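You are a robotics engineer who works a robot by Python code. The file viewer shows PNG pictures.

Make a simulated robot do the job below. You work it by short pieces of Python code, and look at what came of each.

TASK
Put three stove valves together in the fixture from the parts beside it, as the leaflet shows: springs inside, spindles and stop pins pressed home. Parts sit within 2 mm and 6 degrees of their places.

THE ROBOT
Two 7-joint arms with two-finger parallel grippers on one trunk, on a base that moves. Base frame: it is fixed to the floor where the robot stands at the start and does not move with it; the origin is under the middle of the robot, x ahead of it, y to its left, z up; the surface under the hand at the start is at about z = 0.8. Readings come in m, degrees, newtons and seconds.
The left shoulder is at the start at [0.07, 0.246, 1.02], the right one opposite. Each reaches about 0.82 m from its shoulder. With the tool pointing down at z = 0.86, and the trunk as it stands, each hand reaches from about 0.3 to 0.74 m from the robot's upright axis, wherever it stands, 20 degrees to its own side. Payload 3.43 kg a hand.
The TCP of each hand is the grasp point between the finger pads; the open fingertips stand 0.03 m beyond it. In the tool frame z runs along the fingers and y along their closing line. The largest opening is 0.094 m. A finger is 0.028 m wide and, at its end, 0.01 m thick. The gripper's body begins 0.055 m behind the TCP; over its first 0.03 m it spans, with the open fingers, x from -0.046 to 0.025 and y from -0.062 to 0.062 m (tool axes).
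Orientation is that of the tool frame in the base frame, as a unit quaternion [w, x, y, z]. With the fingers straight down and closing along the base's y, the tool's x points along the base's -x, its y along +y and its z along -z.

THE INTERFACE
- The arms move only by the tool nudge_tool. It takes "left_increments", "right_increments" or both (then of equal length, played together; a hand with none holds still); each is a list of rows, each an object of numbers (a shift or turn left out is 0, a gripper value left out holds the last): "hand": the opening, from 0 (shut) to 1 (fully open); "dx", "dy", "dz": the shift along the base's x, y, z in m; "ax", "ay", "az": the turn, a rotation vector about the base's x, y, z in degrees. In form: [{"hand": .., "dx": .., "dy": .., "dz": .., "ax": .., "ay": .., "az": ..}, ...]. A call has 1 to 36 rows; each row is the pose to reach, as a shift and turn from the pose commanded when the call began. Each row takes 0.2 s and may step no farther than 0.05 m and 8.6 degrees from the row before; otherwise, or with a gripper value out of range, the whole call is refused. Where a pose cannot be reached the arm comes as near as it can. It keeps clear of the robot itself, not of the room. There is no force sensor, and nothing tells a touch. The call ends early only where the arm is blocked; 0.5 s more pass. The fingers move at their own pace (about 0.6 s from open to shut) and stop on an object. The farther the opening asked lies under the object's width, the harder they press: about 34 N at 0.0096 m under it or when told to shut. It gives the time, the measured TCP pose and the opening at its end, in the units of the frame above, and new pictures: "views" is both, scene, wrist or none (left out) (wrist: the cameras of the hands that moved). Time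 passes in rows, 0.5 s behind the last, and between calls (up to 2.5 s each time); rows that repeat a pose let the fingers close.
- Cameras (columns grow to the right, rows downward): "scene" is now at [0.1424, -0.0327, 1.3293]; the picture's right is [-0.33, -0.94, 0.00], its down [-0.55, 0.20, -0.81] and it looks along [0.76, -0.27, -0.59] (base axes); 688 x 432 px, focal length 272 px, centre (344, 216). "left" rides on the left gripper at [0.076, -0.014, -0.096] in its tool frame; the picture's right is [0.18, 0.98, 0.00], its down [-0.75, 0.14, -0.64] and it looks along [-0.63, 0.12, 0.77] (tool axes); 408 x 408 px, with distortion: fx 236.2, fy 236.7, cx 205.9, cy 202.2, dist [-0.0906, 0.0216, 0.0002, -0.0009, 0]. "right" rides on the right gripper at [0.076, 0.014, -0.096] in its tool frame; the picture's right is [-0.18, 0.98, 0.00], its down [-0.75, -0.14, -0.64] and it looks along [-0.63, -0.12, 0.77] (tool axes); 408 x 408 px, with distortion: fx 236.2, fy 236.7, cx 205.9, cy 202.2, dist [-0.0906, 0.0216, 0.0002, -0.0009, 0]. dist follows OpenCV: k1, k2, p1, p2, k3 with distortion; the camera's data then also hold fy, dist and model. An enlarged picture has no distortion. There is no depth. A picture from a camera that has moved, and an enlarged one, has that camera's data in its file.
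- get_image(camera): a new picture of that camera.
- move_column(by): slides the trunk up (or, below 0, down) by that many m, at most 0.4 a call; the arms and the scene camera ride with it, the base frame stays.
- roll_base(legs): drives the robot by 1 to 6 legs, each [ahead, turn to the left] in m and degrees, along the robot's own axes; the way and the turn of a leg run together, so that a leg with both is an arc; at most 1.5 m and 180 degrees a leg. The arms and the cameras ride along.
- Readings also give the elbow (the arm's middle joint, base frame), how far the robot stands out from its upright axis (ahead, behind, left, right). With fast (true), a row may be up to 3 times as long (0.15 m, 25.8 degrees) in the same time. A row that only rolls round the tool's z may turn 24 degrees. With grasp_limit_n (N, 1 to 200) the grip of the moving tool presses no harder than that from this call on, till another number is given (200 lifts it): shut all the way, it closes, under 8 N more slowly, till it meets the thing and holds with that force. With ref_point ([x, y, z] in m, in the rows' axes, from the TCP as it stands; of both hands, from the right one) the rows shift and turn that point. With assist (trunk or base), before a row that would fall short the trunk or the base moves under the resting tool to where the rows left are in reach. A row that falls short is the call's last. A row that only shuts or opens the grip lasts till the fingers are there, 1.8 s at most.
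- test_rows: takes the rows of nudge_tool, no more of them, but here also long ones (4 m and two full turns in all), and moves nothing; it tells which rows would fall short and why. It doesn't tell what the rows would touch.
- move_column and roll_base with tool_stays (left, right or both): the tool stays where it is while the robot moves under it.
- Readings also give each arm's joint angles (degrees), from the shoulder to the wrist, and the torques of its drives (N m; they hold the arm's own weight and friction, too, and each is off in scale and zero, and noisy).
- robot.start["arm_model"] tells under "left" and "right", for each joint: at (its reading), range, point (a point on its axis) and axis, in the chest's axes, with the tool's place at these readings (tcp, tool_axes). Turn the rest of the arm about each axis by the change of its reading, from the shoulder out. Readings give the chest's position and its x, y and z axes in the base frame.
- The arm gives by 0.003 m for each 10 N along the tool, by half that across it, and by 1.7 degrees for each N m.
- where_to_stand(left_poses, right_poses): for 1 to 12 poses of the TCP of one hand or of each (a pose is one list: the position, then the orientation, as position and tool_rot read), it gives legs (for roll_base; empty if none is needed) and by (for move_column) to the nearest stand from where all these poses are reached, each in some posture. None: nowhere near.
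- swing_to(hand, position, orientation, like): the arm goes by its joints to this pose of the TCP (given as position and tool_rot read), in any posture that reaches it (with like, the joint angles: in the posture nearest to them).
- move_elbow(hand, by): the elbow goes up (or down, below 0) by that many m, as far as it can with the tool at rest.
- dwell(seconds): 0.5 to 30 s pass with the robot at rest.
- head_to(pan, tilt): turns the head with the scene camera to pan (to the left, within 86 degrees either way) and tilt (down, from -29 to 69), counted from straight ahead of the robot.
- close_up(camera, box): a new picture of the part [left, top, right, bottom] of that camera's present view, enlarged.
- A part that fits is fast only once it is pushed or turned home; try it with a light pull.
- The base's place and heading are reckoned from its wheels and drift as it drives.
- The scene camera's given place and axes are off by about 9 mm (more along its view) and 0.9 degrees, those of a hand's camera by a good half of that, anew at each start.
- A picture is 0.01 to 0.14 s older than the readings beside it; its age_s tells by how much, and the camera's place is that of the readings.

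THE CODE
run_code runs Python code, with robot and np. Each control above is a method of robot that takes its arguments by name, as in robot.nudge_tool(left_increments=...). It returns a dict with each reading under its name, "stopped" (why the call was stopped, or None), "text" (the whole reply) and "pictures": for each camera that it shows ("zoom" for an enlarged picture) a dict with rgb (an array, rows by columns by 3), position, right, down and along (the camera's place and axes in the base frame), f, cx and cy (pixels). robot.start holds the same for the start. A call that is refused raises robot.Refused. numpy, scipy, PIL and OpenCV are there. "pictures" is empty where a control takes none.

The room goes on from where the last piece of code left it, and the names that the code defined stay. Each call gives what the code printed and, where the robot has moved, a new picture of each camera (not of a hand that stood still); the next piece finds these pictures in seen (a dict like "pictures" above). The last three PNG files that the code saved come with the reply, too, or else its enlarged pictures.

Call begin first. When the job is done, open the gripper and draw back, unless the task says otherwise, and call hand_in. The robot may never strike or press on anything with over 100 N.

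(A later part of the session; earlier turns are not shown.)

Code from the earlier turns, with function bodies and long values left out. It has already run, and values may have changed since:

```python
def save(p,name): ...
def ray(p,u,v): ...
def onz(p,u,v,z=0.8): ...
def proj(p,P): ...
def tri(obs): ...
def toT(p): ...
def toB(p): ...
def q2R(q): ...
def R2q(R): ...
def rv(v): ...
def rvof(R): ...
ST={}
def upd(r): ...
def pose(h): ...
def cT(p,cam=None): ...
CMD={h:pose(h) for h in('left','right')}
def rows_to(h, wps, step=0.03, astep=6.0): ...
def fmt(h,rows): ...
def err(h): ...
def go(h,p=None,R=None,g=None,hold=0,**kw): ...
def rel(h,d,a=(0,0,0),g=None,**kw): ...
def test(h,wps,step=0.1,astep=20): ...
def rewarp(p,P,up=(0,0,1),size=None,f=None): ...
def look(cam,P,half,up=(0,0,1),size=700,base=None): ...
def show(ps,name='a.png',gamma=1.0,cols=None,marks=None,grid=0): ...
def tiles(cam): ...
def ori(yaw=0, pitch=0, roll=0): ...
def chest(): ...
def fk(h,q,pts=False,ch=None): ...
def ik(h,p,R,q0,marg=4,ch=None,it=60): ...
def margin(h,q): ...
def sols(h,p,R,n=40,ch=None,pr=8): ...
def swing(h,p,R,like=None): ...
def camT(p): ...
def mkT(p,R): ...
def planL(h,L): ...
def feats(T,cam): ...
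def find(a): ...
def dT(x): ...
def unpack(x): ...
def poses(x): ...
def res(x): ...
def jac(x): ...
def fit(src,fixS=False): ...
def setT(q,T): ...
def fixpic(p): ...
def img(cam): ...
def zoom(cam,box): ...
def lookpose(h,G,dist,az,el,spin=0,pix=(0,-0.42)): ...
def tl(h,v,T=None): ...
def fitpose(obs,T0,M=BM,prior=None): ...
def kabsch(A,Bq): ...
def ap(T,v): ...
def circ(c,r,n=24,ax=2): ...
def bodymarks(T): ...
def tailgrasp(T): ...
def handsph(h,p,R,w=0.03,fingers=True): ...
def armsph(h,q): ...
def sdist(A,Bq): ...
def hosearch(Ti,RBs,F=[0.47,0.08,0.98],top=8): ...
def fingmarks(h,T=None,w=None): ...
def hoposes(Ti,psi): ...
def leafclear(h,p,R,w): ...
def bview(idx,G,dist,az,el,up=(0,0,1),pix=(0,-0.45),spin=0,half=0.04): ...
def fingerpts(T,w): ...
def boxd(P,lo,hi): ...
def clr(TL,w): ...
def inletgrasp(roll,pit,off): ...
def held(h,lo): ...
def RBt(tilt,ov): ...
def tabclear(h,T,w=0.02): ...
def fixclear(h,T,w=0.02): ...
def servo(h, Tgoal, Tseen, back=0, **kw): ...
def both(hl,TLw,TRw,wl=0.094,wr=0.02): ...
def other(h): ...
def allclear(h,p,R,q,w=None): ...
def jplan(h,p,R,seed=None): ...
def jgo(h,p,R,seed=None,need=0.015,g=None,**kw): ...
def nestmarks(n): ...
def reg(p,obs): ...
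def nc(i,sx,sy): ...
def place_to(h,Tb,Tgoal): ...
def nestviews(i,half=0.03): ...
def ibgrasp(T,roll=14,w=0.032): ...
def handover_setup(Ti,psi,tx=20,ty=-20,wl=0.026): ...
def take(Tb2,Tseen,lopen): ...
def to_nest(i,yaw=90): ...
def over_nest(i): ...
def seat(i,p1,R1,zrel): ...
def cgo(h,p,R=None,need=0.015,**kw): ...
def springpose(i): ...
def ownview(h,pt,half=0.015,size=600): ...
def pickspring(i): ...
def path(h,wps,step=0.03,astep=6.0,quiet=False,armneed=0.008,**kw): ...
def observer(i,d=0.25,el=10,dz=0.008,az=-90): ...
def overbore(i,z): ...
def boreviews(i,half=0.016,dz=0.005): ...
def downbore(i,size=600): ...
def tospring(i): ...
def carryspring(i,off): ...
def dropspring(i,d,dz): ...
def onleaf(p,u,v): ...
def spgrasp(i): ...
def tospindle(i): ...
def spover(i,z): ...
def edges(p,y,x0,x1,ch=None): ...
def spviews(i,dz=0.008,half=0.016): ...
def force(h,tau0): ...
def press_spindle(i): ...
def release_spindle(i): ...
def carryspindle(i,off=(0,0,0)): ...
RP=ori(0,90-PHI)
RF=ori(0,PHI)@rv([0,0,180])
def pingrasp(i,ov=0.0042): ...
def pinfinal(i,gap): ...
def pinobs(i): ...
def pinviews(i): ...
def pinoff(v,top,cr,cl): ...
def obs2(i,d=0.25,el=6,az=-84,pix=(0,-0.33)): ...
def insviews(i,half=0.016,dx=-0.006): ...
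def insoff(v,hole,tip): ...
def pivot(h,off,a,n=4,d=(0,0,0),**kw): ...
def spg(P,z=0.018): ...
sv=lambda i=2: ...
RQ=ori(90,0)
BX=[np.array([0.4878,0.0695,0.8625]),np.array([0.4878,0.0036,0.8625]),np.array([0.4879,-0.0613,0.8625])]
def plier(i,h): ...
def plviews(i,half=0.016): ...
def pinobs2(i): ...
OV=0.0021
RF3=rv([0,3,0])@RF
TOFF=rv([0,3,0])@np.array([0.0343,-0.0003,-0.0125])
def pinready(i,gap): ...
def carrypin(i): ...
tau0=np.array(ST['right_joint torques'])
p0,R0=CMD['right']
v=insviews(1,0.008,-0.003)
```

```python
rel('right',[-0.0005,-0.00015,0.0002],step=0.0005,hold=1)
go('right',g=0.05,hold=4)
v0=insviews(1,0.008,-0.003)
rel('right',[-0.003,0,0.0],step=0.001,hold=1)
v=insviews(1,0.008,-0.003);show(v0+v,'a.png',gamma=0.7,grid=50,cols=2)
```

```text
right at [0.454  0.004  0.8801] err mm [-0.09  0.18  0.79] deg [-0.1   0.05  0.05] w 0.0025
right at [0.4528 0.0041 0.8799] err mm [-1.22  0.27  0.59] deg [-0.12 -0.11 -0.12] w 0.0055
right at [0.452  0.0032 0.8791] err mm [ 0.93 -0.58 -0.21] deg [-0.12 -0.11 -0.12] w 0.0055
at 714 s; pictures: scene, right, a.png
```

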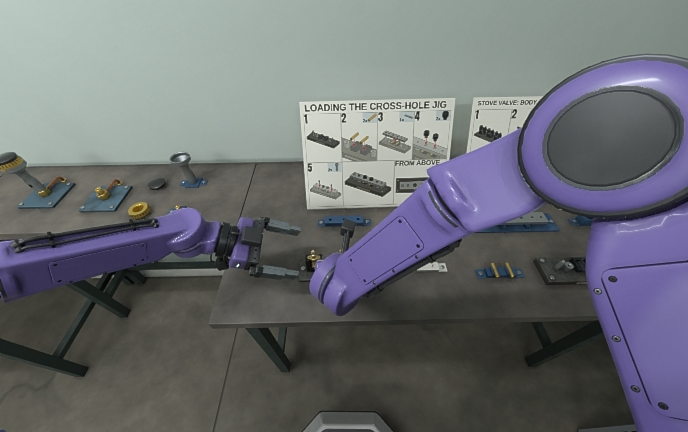

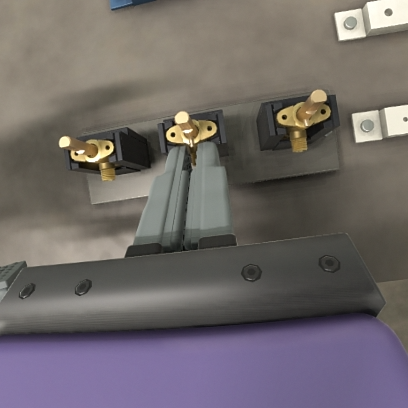

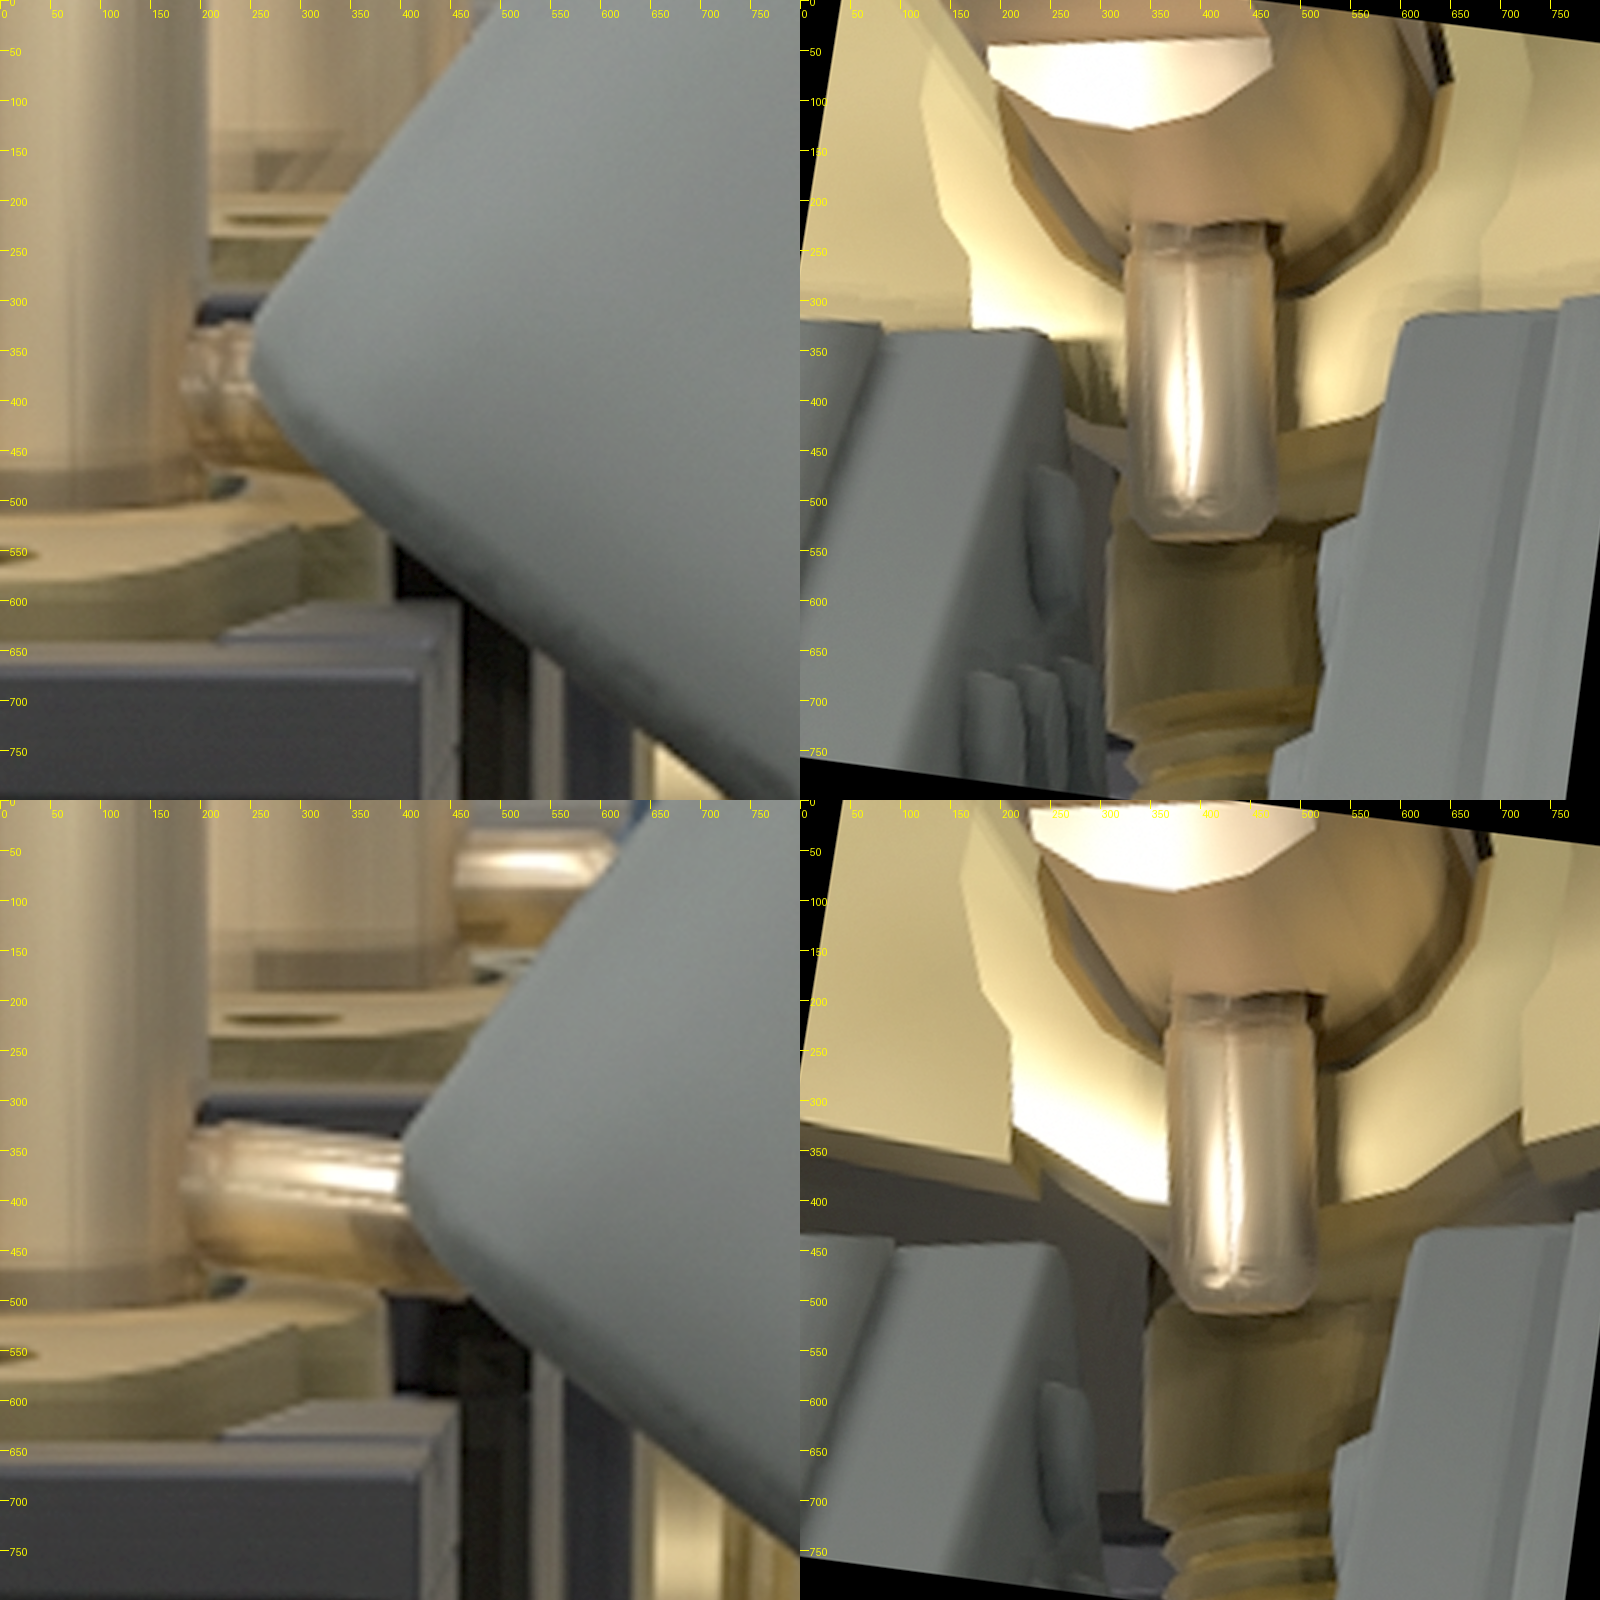

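```python
def topliers(i):
    rel('right',[-0.006,0,0.001],step=0.002)
    rel('right',[0,0,0.04],step=0.012)
    jgo('right',plier(i,0.048)+[-0.001,0,0],RQ,g=0.23,need=0.004,seed=[133,-10,30,90,-12,-50,-36])
    go('right',plier(i,0.030)+[-0.001,0,0],RQ,step=0.006,hold=1)
    go('right',plier(i,0.006)+[-0.001,0,0],RQ,step=0.005,hold=2)
    print(ST['right_joint angles'])
topliers(1)
v=plviews(1,0.012);show(v,'a.png',gamma=0.7,grid=50)
```

```text
right at [0.4465 0.003  0.8792] err mm [ 1.45 -0.78 -1.11] deg [-0.12 -0.11 -0.12] w 0.0055
right at [0.444  0.0043 0.9214] err mm [-1.07  0.48  1.09] deg [-0.1   0.05  0.05] w 0.0055
plan [135. -12.  34.  87.  -5. -59. -30.] clear arm,table,fix,leaf,rack [ 0.048  0.083 -0.     0.219  0.143]
Traceback (most recent call last):
  File "code172", line 8, in <module>
    topliers(1)
    ~~~~~~~~^^^
  File "code172", line 4, in topliers
    jgo('right',plier(i,0.048)+[-0.001,0,0],RQ,g=0.23,need=0.004,seed=[133,-10,30,90,-12,-50,-36])
    ~~~^^^^^^^^^^^^^^^^^^^^^^^^^^^^^^^^^^^^^^^^^^^^^^^^^^^^^^^^^^^^^^^^^^^^^^^^^^^^^^^^^^^^^^^^^^^
  File "code50", line 23, in jgo
    w,c=jplan(h,p,R,seed);assert c>need
                                 ^^^^^^
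AssertionError
at 716 s; pictures: scene, right
```

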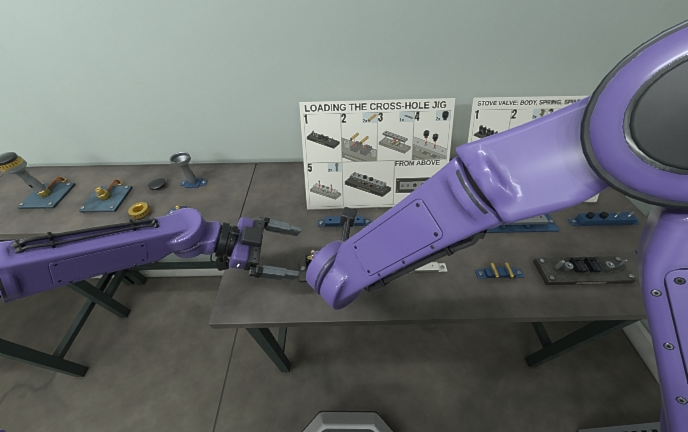

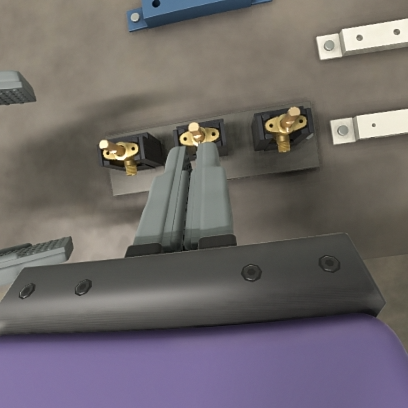

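```python
def topliers2(i):
    rel('right',[0.01,0,0.025],step=0.012)
    jgo('right',plier(i,0.068)+[-0.001,0,0],RQ,g=0.23,need=0.012,seed=[133,-10,30,90,-12,-50,-36])
    go('right',plier(i,0.030)+[-0.001,0,0],RQ,step=0.01,hold=1)
    go('right',plier(i,0.006)+[-0.001,0,0],RQ,step=0.005,hold=2)
    print(ST['right_joint angles'])
topliers2(1)
v=plviews(1,0.012);show(v,'a.png',gamma=0.7,grid=50)
```

```text
right at [0.4556 0.0033 0.947 ] err mm [ 0.56 -0.52  1.69] deg [-0.12 -0.11 -0.12] w 0.0055
plan [137. -11.  35.  87.  -4. -62. -30.] clear arm,table,fix,leaf,rack [0.066 0.106 0.018 0.226 0.148]
right at [0.486  0.0032 0.9629] err mm [ 1.05 -0.43  2.4 ] deg [0.1  0.21 0.09] w 0.0212
right at [0.4843 0.0022 0.9219] err mm [-0.66 -1.35 -0.6 ] deg [0.1  0.21 0.09] w 0.0212
right at [0.4845 0.0029 0.8993] err mm [-0.54 -0.72  0.8 ] deg [0.1  0.21 0.2 ] w 0.0212
[122.4, -3.5, 42.5, 86.4, -26.8, -61.4, -16.7]
at 724 s; pictures: scene, right, a.png
```

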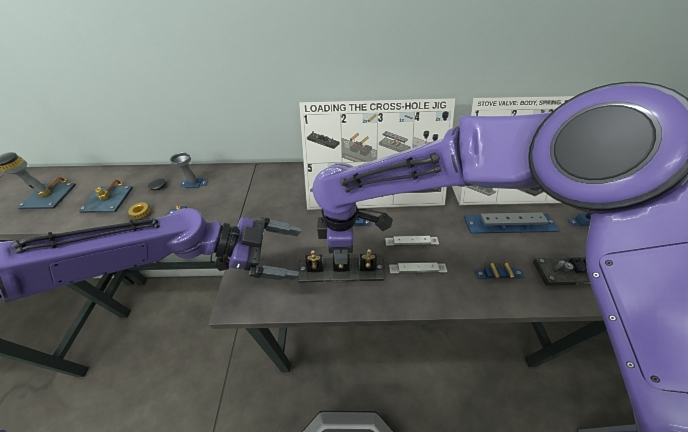

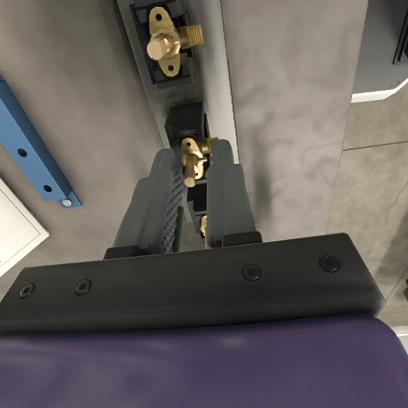

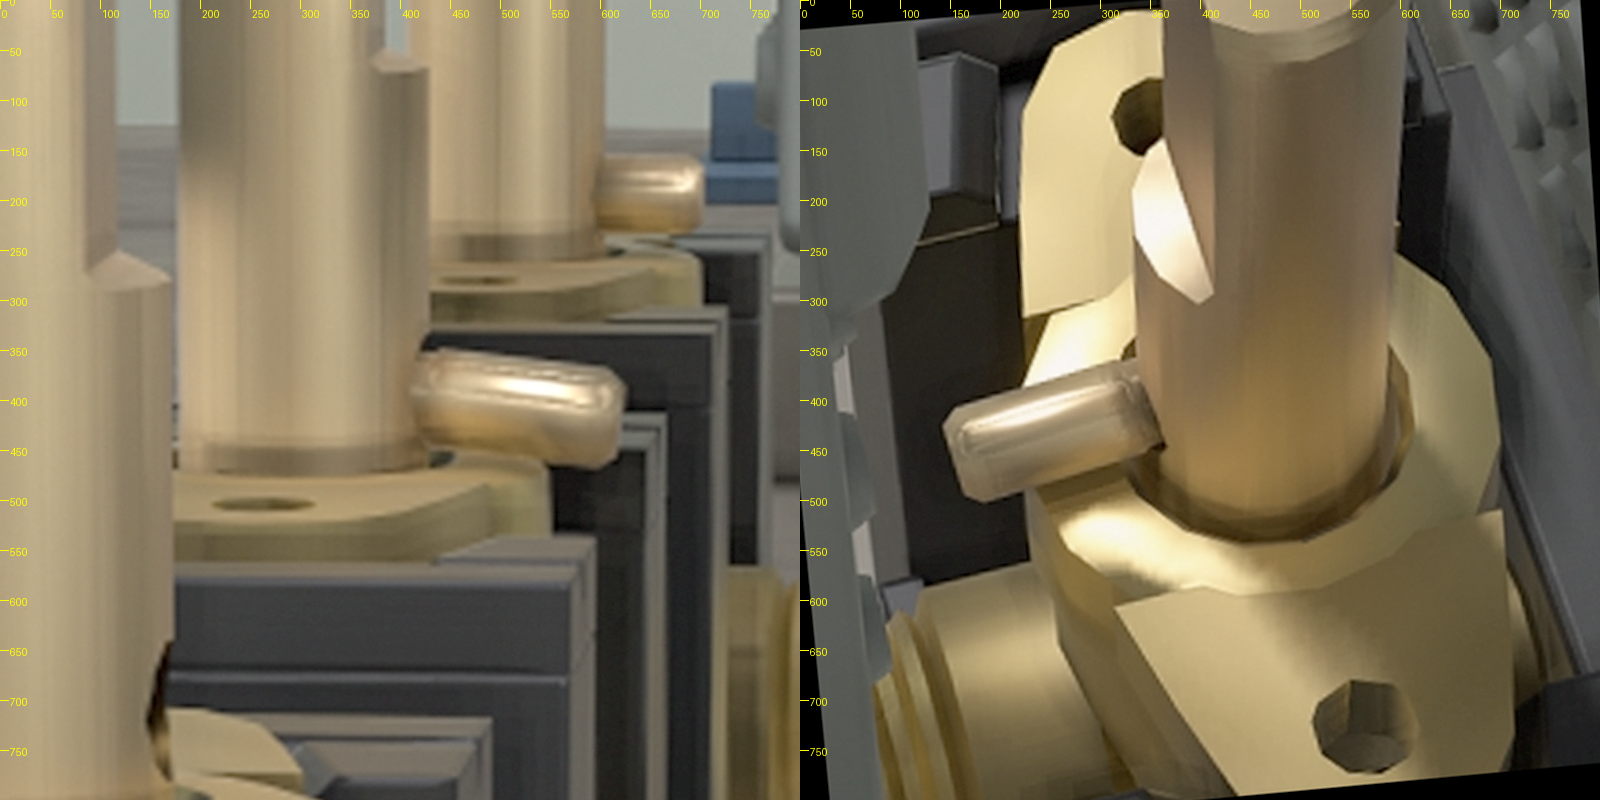

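```python
p0,R0=CMD['right']
path('right',[(p0+[0.0025,0,-0.002],R0,None),(p0+[0.0028,0,-0.0063],R0,None,2)],step=0.001)
v=plviews(1,0.012);show(v,'a.png',gamma=0.7,grid=50)
```

```text
right at [0.4878 0.0033 0.8925] err mm [-0.04 -0.28  0.3 ] deg [0.1  0.21 0.09] w 0.0212
at 727 s; pictures: scene, right, a.png
```

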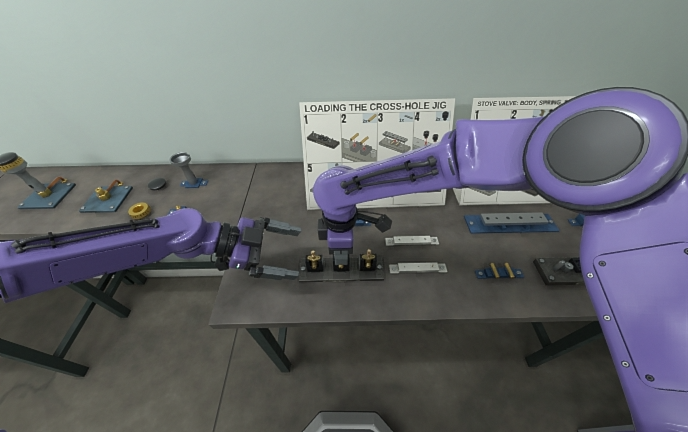

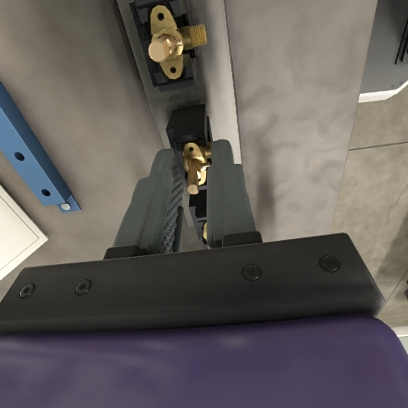

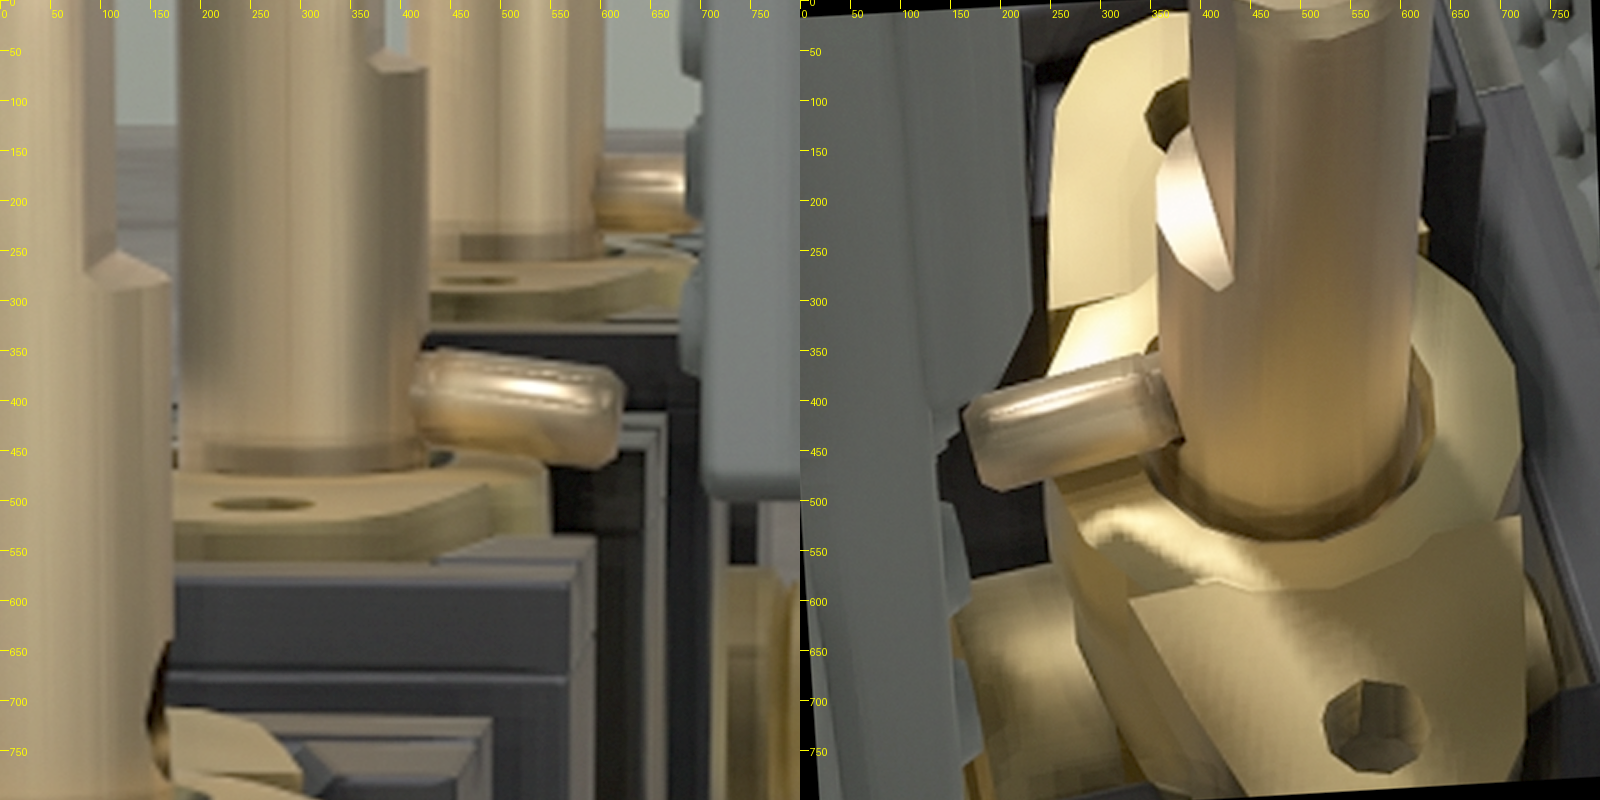

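```python
p0,R0=CMD['right']
path('right',[(p0+[0.0025,0,0],R0,None,1),(p0+[0.0042,0,0.0008],R0,None,2)],step=0.0004)
v=plviews(1,0.012);show(v,'a.png',gamma=0.7,grid=50)
```

```text
right at [0.492  0.0036 0.8943] err mm [-0.03  0.02  1.3 ] deg [0.1  0.21 0.09] w 0.0212
at 730 s; pictures: scene, right, a.png
```

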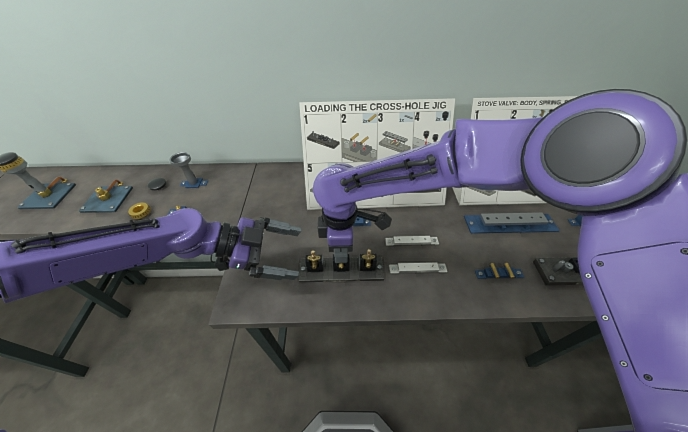

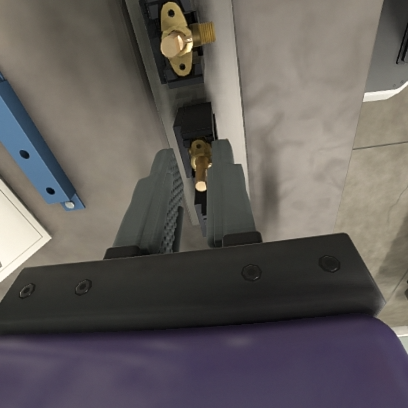

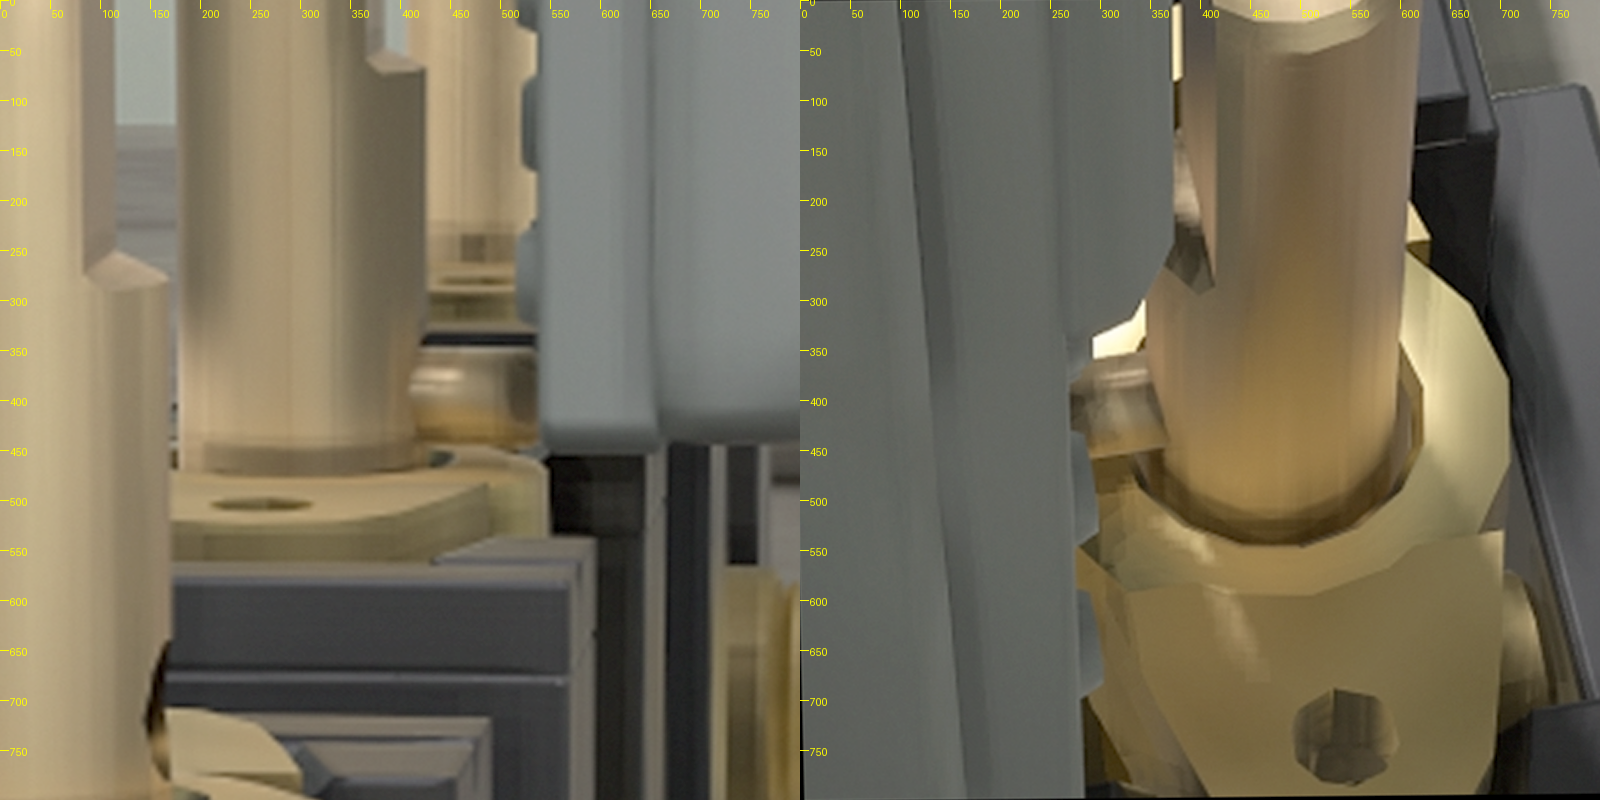

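```python
p0,R0=CMD['right']
path('right',[(p0+[-0.002,0,0],R0,None),(p0+[-0.0050,0,-0.0004],R0,None,2)],step=0.001)
go('right',g=0.145,hold=4,grasp_limit_n=6)
v=plviews(1,0.012);show(v,'a.png',gamma=0.7,grid=50)
```

```text
right at [0.4869 0.0027 0.8939] err mm [-0.07 -0.85  1.3 ] deg [0.1  0.21 0.2 ] w 0.0212
right at [0.487  0.0032 0.893 ] err mm [-0.03 -0.43  0.4 ] deg [0.1  0.21 0.09] w 0.0138
at 733 s; pictures: scene, right, a.png
```

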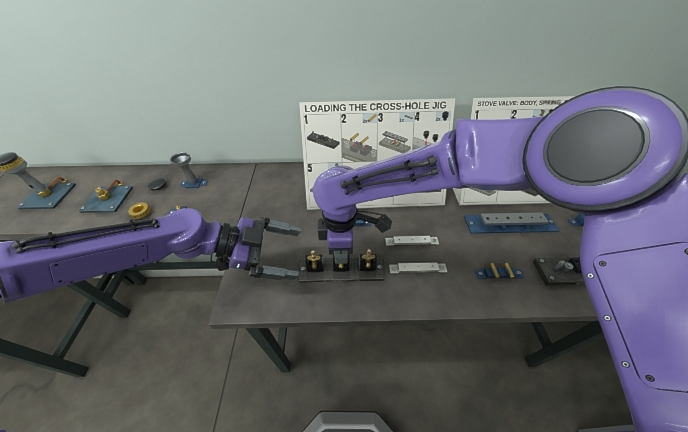

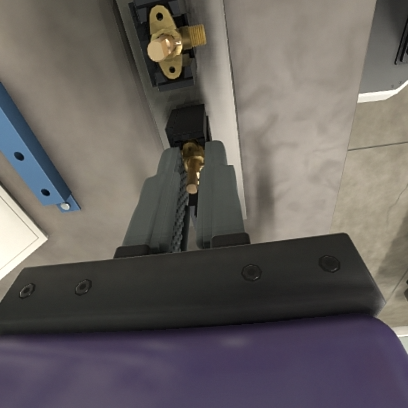

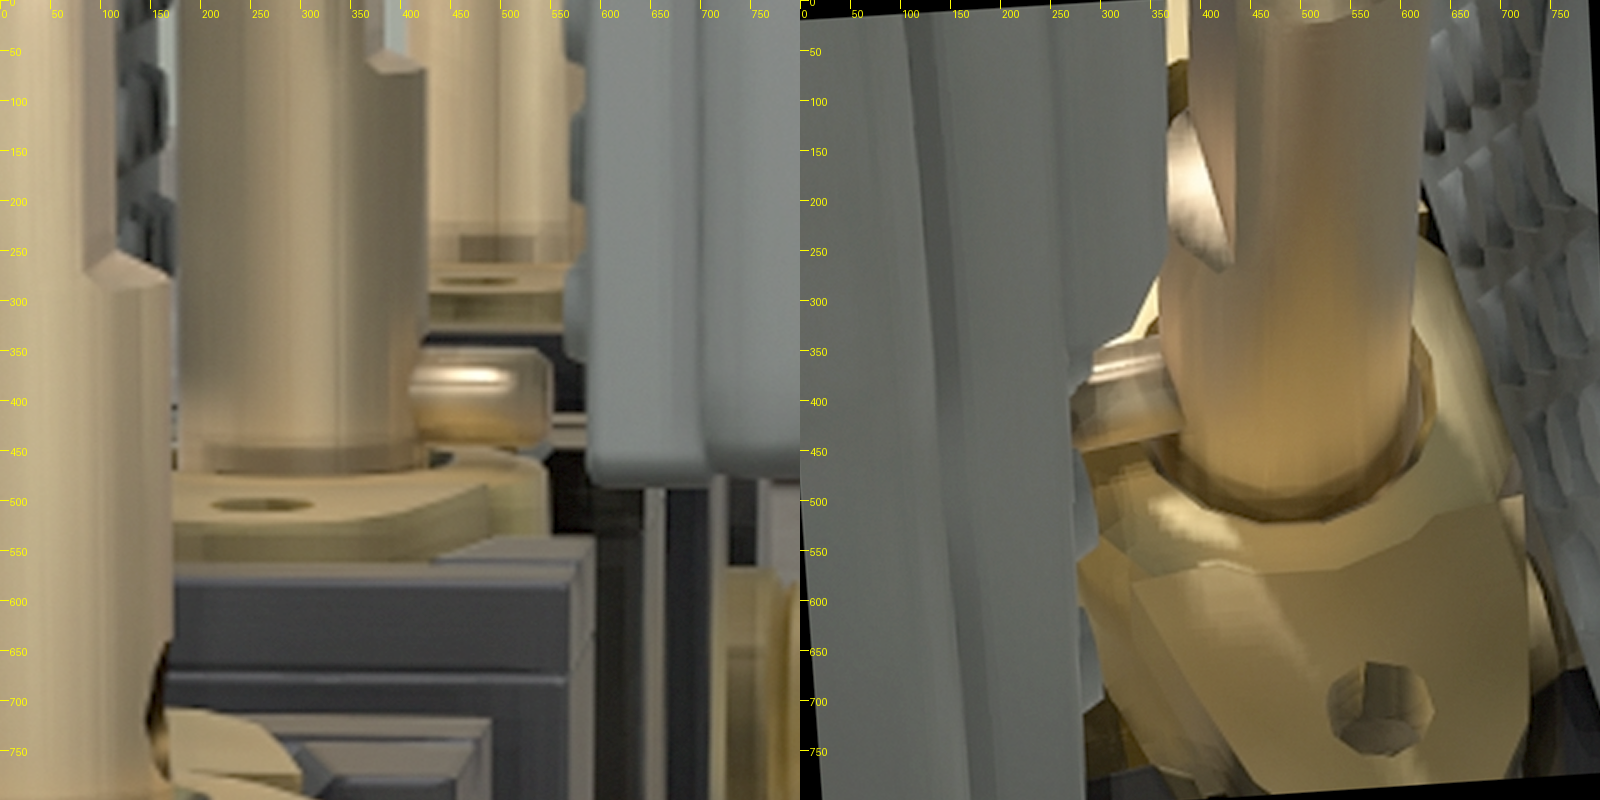

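```python
lv=lambda i: look('left',BX[i]+[-0.002,0,0.002],0.010,size=660)
vv=[lv(1)]
go('right',g=0.08,hold=7,grasp_limit_n=6)
go('right',g=0.07,hold=4,grasp_limit_n=12);vv.append(lv(1))
go('right',g=0.2,hold=5);vv.append(lv(1))
show(vv,'a.png',gamma=0.7,grid=50)
```

```text
right at [0.4869 0.0032 0.8932] err mm [-0.1  -0.35  0.6 ] deg [0.1  0.21 0.2 ] w 0.01
right at [0.4868 0.0033 0.8932] err mm [-0.24 -0.34  0.6 ] deg [0.1  0.21 0.09] w 0.01
right at [0.4866 0.0034 0.893 ] err mm [-0.37 -0.19  0.4 ] deg [-0.1  -0.21  0.2 ] w 0.0191
at 738 s; pictures: scene, right, a.png
```

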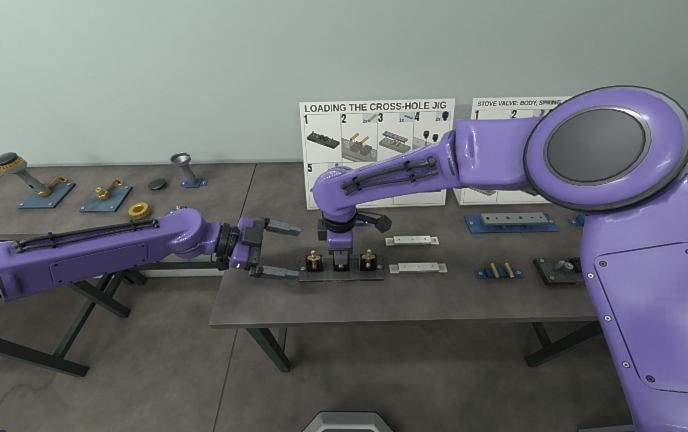

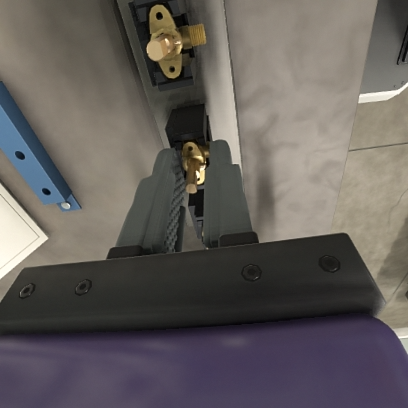

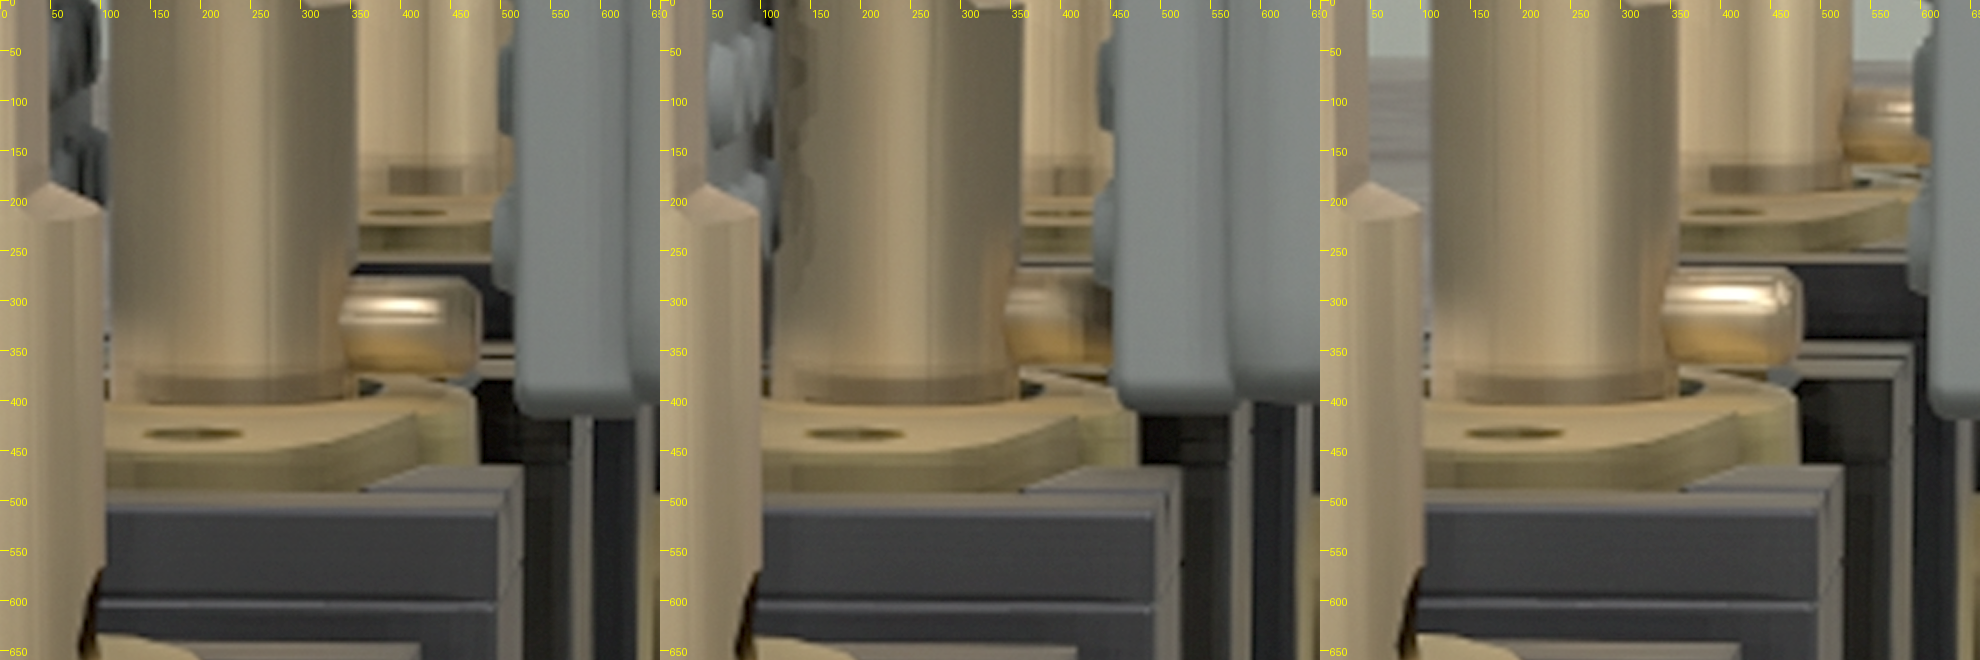

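```python
rel('right',[0,0,0.036],step=0.006,hold=1)
rel('right',[0,0,0.03],g=0.09,step=0.012)
go('right',np.array([0.475,-0.18,0.958]),RQ,step=0.02)
jgo('right',pingrasp(2)+[0,0,0.08],RP,seed=[110,55,46,132,-132,-74,125],need=0.025)
pinobs2(2)
go('right',pingrasp(2,OV)+[0,0.0003,0.03],RP,step=0.015)
go('right',pingrasp(2,OV)+[0,0.0003,0.005],RP,step=0.005,hold=2)
print(ST['right_joint angles'])
v=pinviews(2);show(v,'a.png',gamma=0.7,grid=50)
```

```text
right at [0.4875 0.0038 0.9295] err mm [0.51 0.16 0.9 ] deg [-0.05 -0.1   0.2 ] w 0.0191
right at [0.4879 0.0046 0.9583] err mm [ 0.86  0.99 -0.3 ] deg [0.04 0.36 0.2 ] w 0.0099
right at [ 0.475  -0.1805  0.9578] err mm [-0.04 -0.52 -0.2 ] deg [0.04 0.36 0.2 ] w 0.0099
plan [ 117.   63.   44.  137. -131.  -69.  114.] clear arm,table,fix,leaf,rack [0.244 0.064 0.095 0.21  0.2  ]
right at [ 0.4749 -0.2273  0.9234] err mm [-0.27 -0.77  0.59] deg [ 0.04  0.12 -0.29] w 0.0099
[0.594  0.0787 0.9179] True [0.26  0.069 0.029 0.081 0.055]
left at [0.4704 0.1346 0.9701] err mm [-0.46 -0.41 -0.38] deg [ 0.02 -0.02  0.08] w 0.0941
plan [100.  26.  57.  57.  18. -90. -86.] clear arm,table,fix,leaf,rack [0.249 0.102 0.045 0.106 0.099]
left at [0.5932 0.0785 0.9666] err mm [-0.84 -0.23 -1.27] deg [ 0.08 -0.01  0.14] w 0.0941
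clear [0.252 0.069 0.029 0.081 0.055]
left at [0.5946 0.0796 0.9184] err mm [0.53 0.94 0.53] deg [0.   0.05 0.12] w 0.0941
right at [ 0.4747 -0.2263  0.8742] err mm [-0.47 -0.06 -0.71] deg [ 0.12  0.2  -0.21] w 0.0099
right at [ 0.4752 -0.2274  0.8514] err mm [ 0.08 -1.17  1.49] deg [ 0.12  0.2  -0.21] w 0.0099
[132.4, -3.9, 4.5, 130.1, -8.7, 52.0, -14.7]
at 756 s; pictures: scene, right, left, a.png
```

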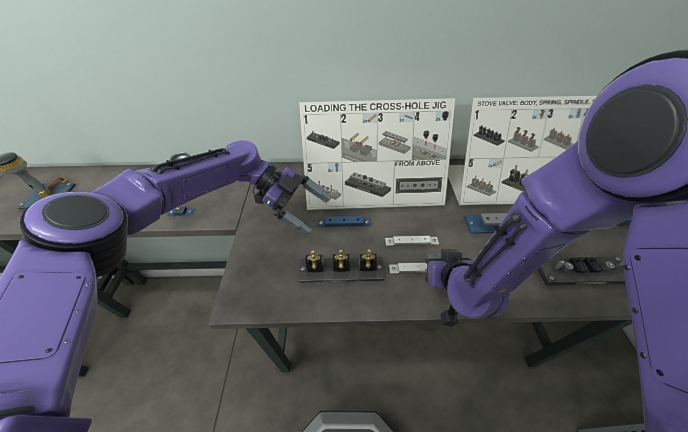

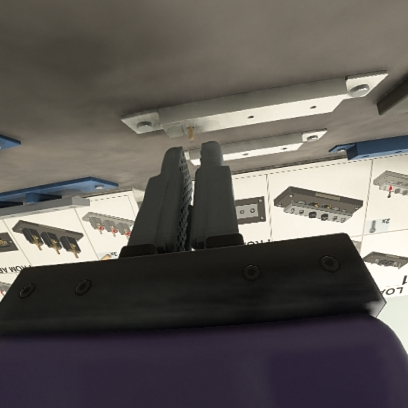

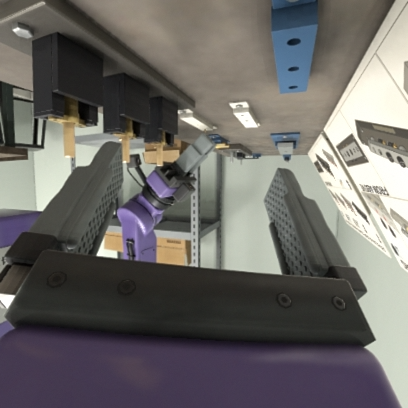

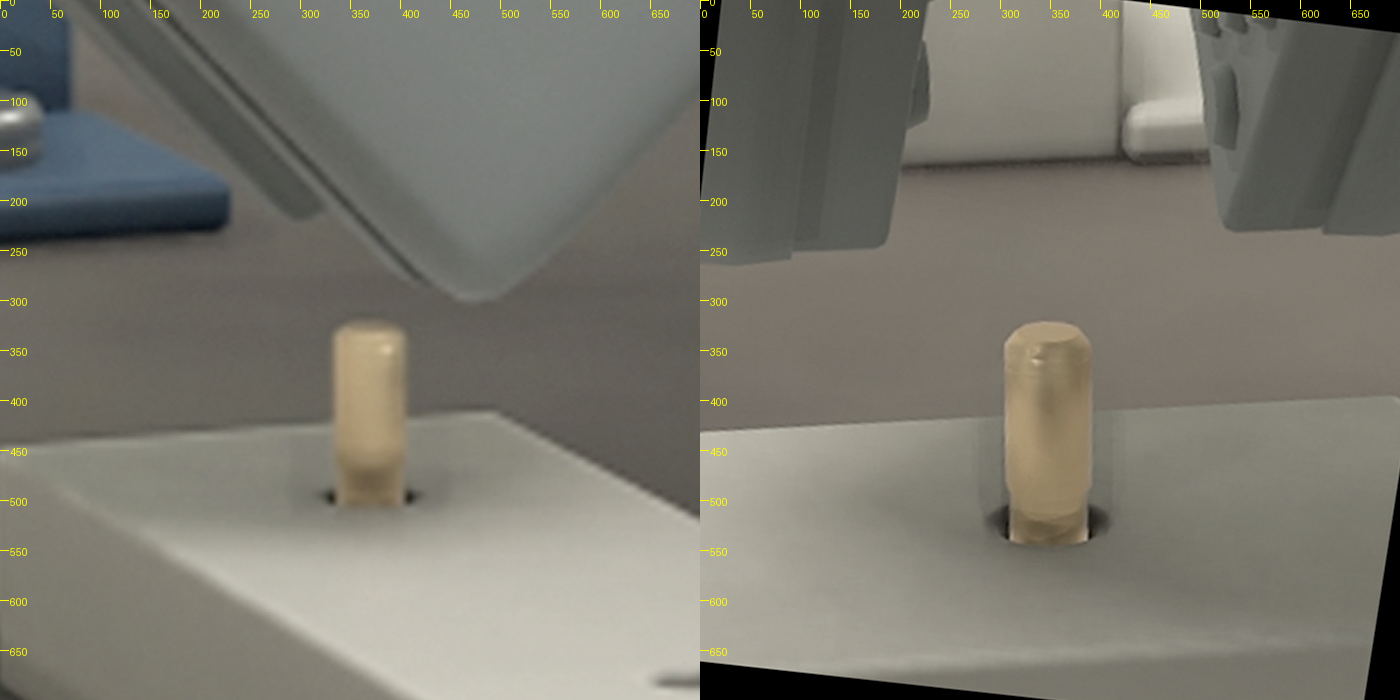

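```python
o=pinoff(v,[(370,325),(348,332)],[(303,219),(528,231)],[(420,281),(184,246)])
print(o*1000)
rel('right',np.array([0,0,-0.0027])-o,step=0.001,hold=3)
v=pinviews(2);show(v,'a.png',gamma=0.7,grid=50)
for sd in ([119,37,44,134,-120,-74,-47],[132,-4,5,130,-9,52,165],[132,-4,5,130,-9,52,-165],[132,-4,20,130,30,55,150]):
    for P_,R_ in ((np.array([0.46,-0.14,0.91]),RF),(pinready(0,0.016),RF3)):
        q,ok=ik('right',P_,R_,sd,marg=4);print(ok,q.round(0))
```

```text
top [ 0.4866 -0.2261  0.8176] [0.02, 0.02] right corner [ 0.55 -6.31  3.2 ] [0.09, 0.09] left corner [0.06 5.63 3.05] [0.25, 0.25]
[ 0.5508 -0.3384  3.1981]
right at [ 0.474  -0.2263  0.843 ] err mm [-0.62 -0.34 -1.01] deg [ 0.08  0.3  -0.22] w 0.0099
True [ 119.   37.   45.  133. -120.  -74.  -46.]
True [105.  -3.  61. 106. -98. -87. -35.]
True [150. -15.  20. 133.  20.  34. 164.]
True [127. -19.  48. 106.  56.  60. 115.]
False [ 153.  -19.   15.  134.   -3.   28. -168.]
False [ 144.  -19.   33.  118.    8.   18. -168.]
True [145.  -1.  23. 133.  26.  43. 142.]
True [127. -19.  48. 106.  56.  60. 115.]
at 757 s; pictures: scene, right, a.png
```

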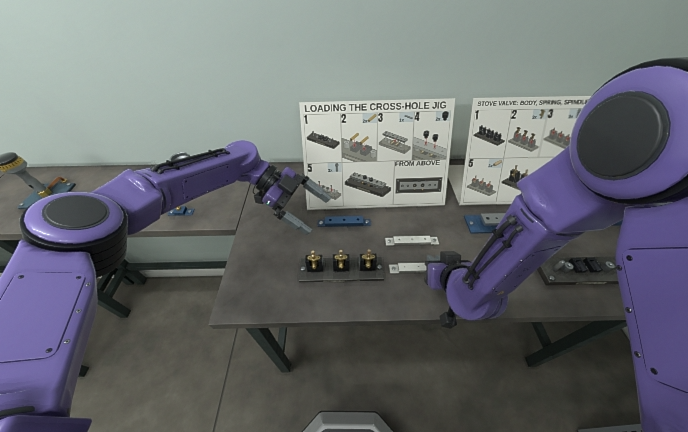

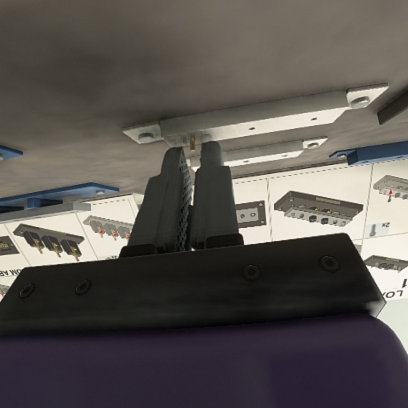

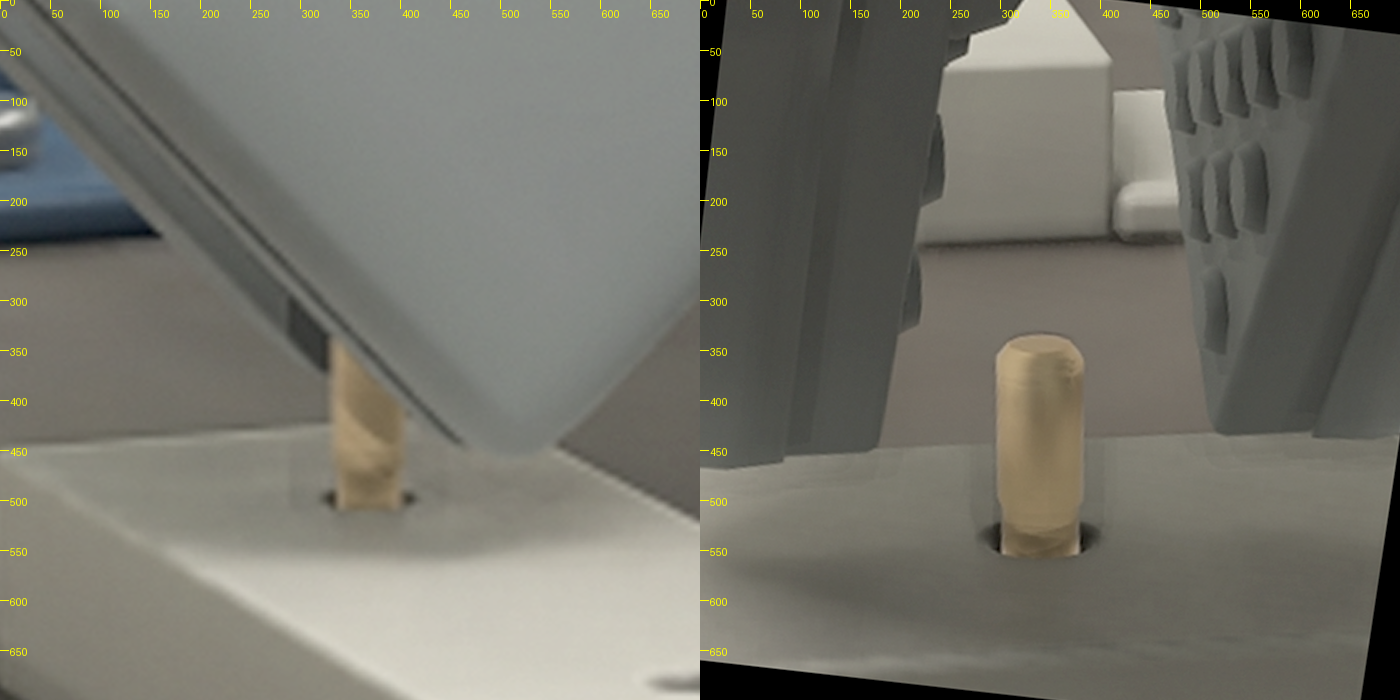

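```python
o=pinoff(v,[(368,328),(340,345)],[(340,380),(518,434)],[(460,443),(175,449)])
print(o*1000)
rel('right',[0.0007,0.0002,0.0004],step=0.001,hold=3)
v=pinviews(2);show(v,'a.png',gamma=0.7,grid=50)
```

```text
top [ 0.4867 -0.2259  0.8173] [0.25, 0.25] right corner [-0.97 -6.01 -3.23] [0.19, 0.19] left corner [-1.56  5.96 -3.3 ] [0.12, 0.12]
[-0.9744 -0.0228 -3.2343]
right at [ 0.4752 -0.2266  0.8452] err mm [-0.14 -0.85  0.79] deg [ 0.12  0.2  -0.21] w 0.0099
at 758 s; pictures: scene, a.png
```

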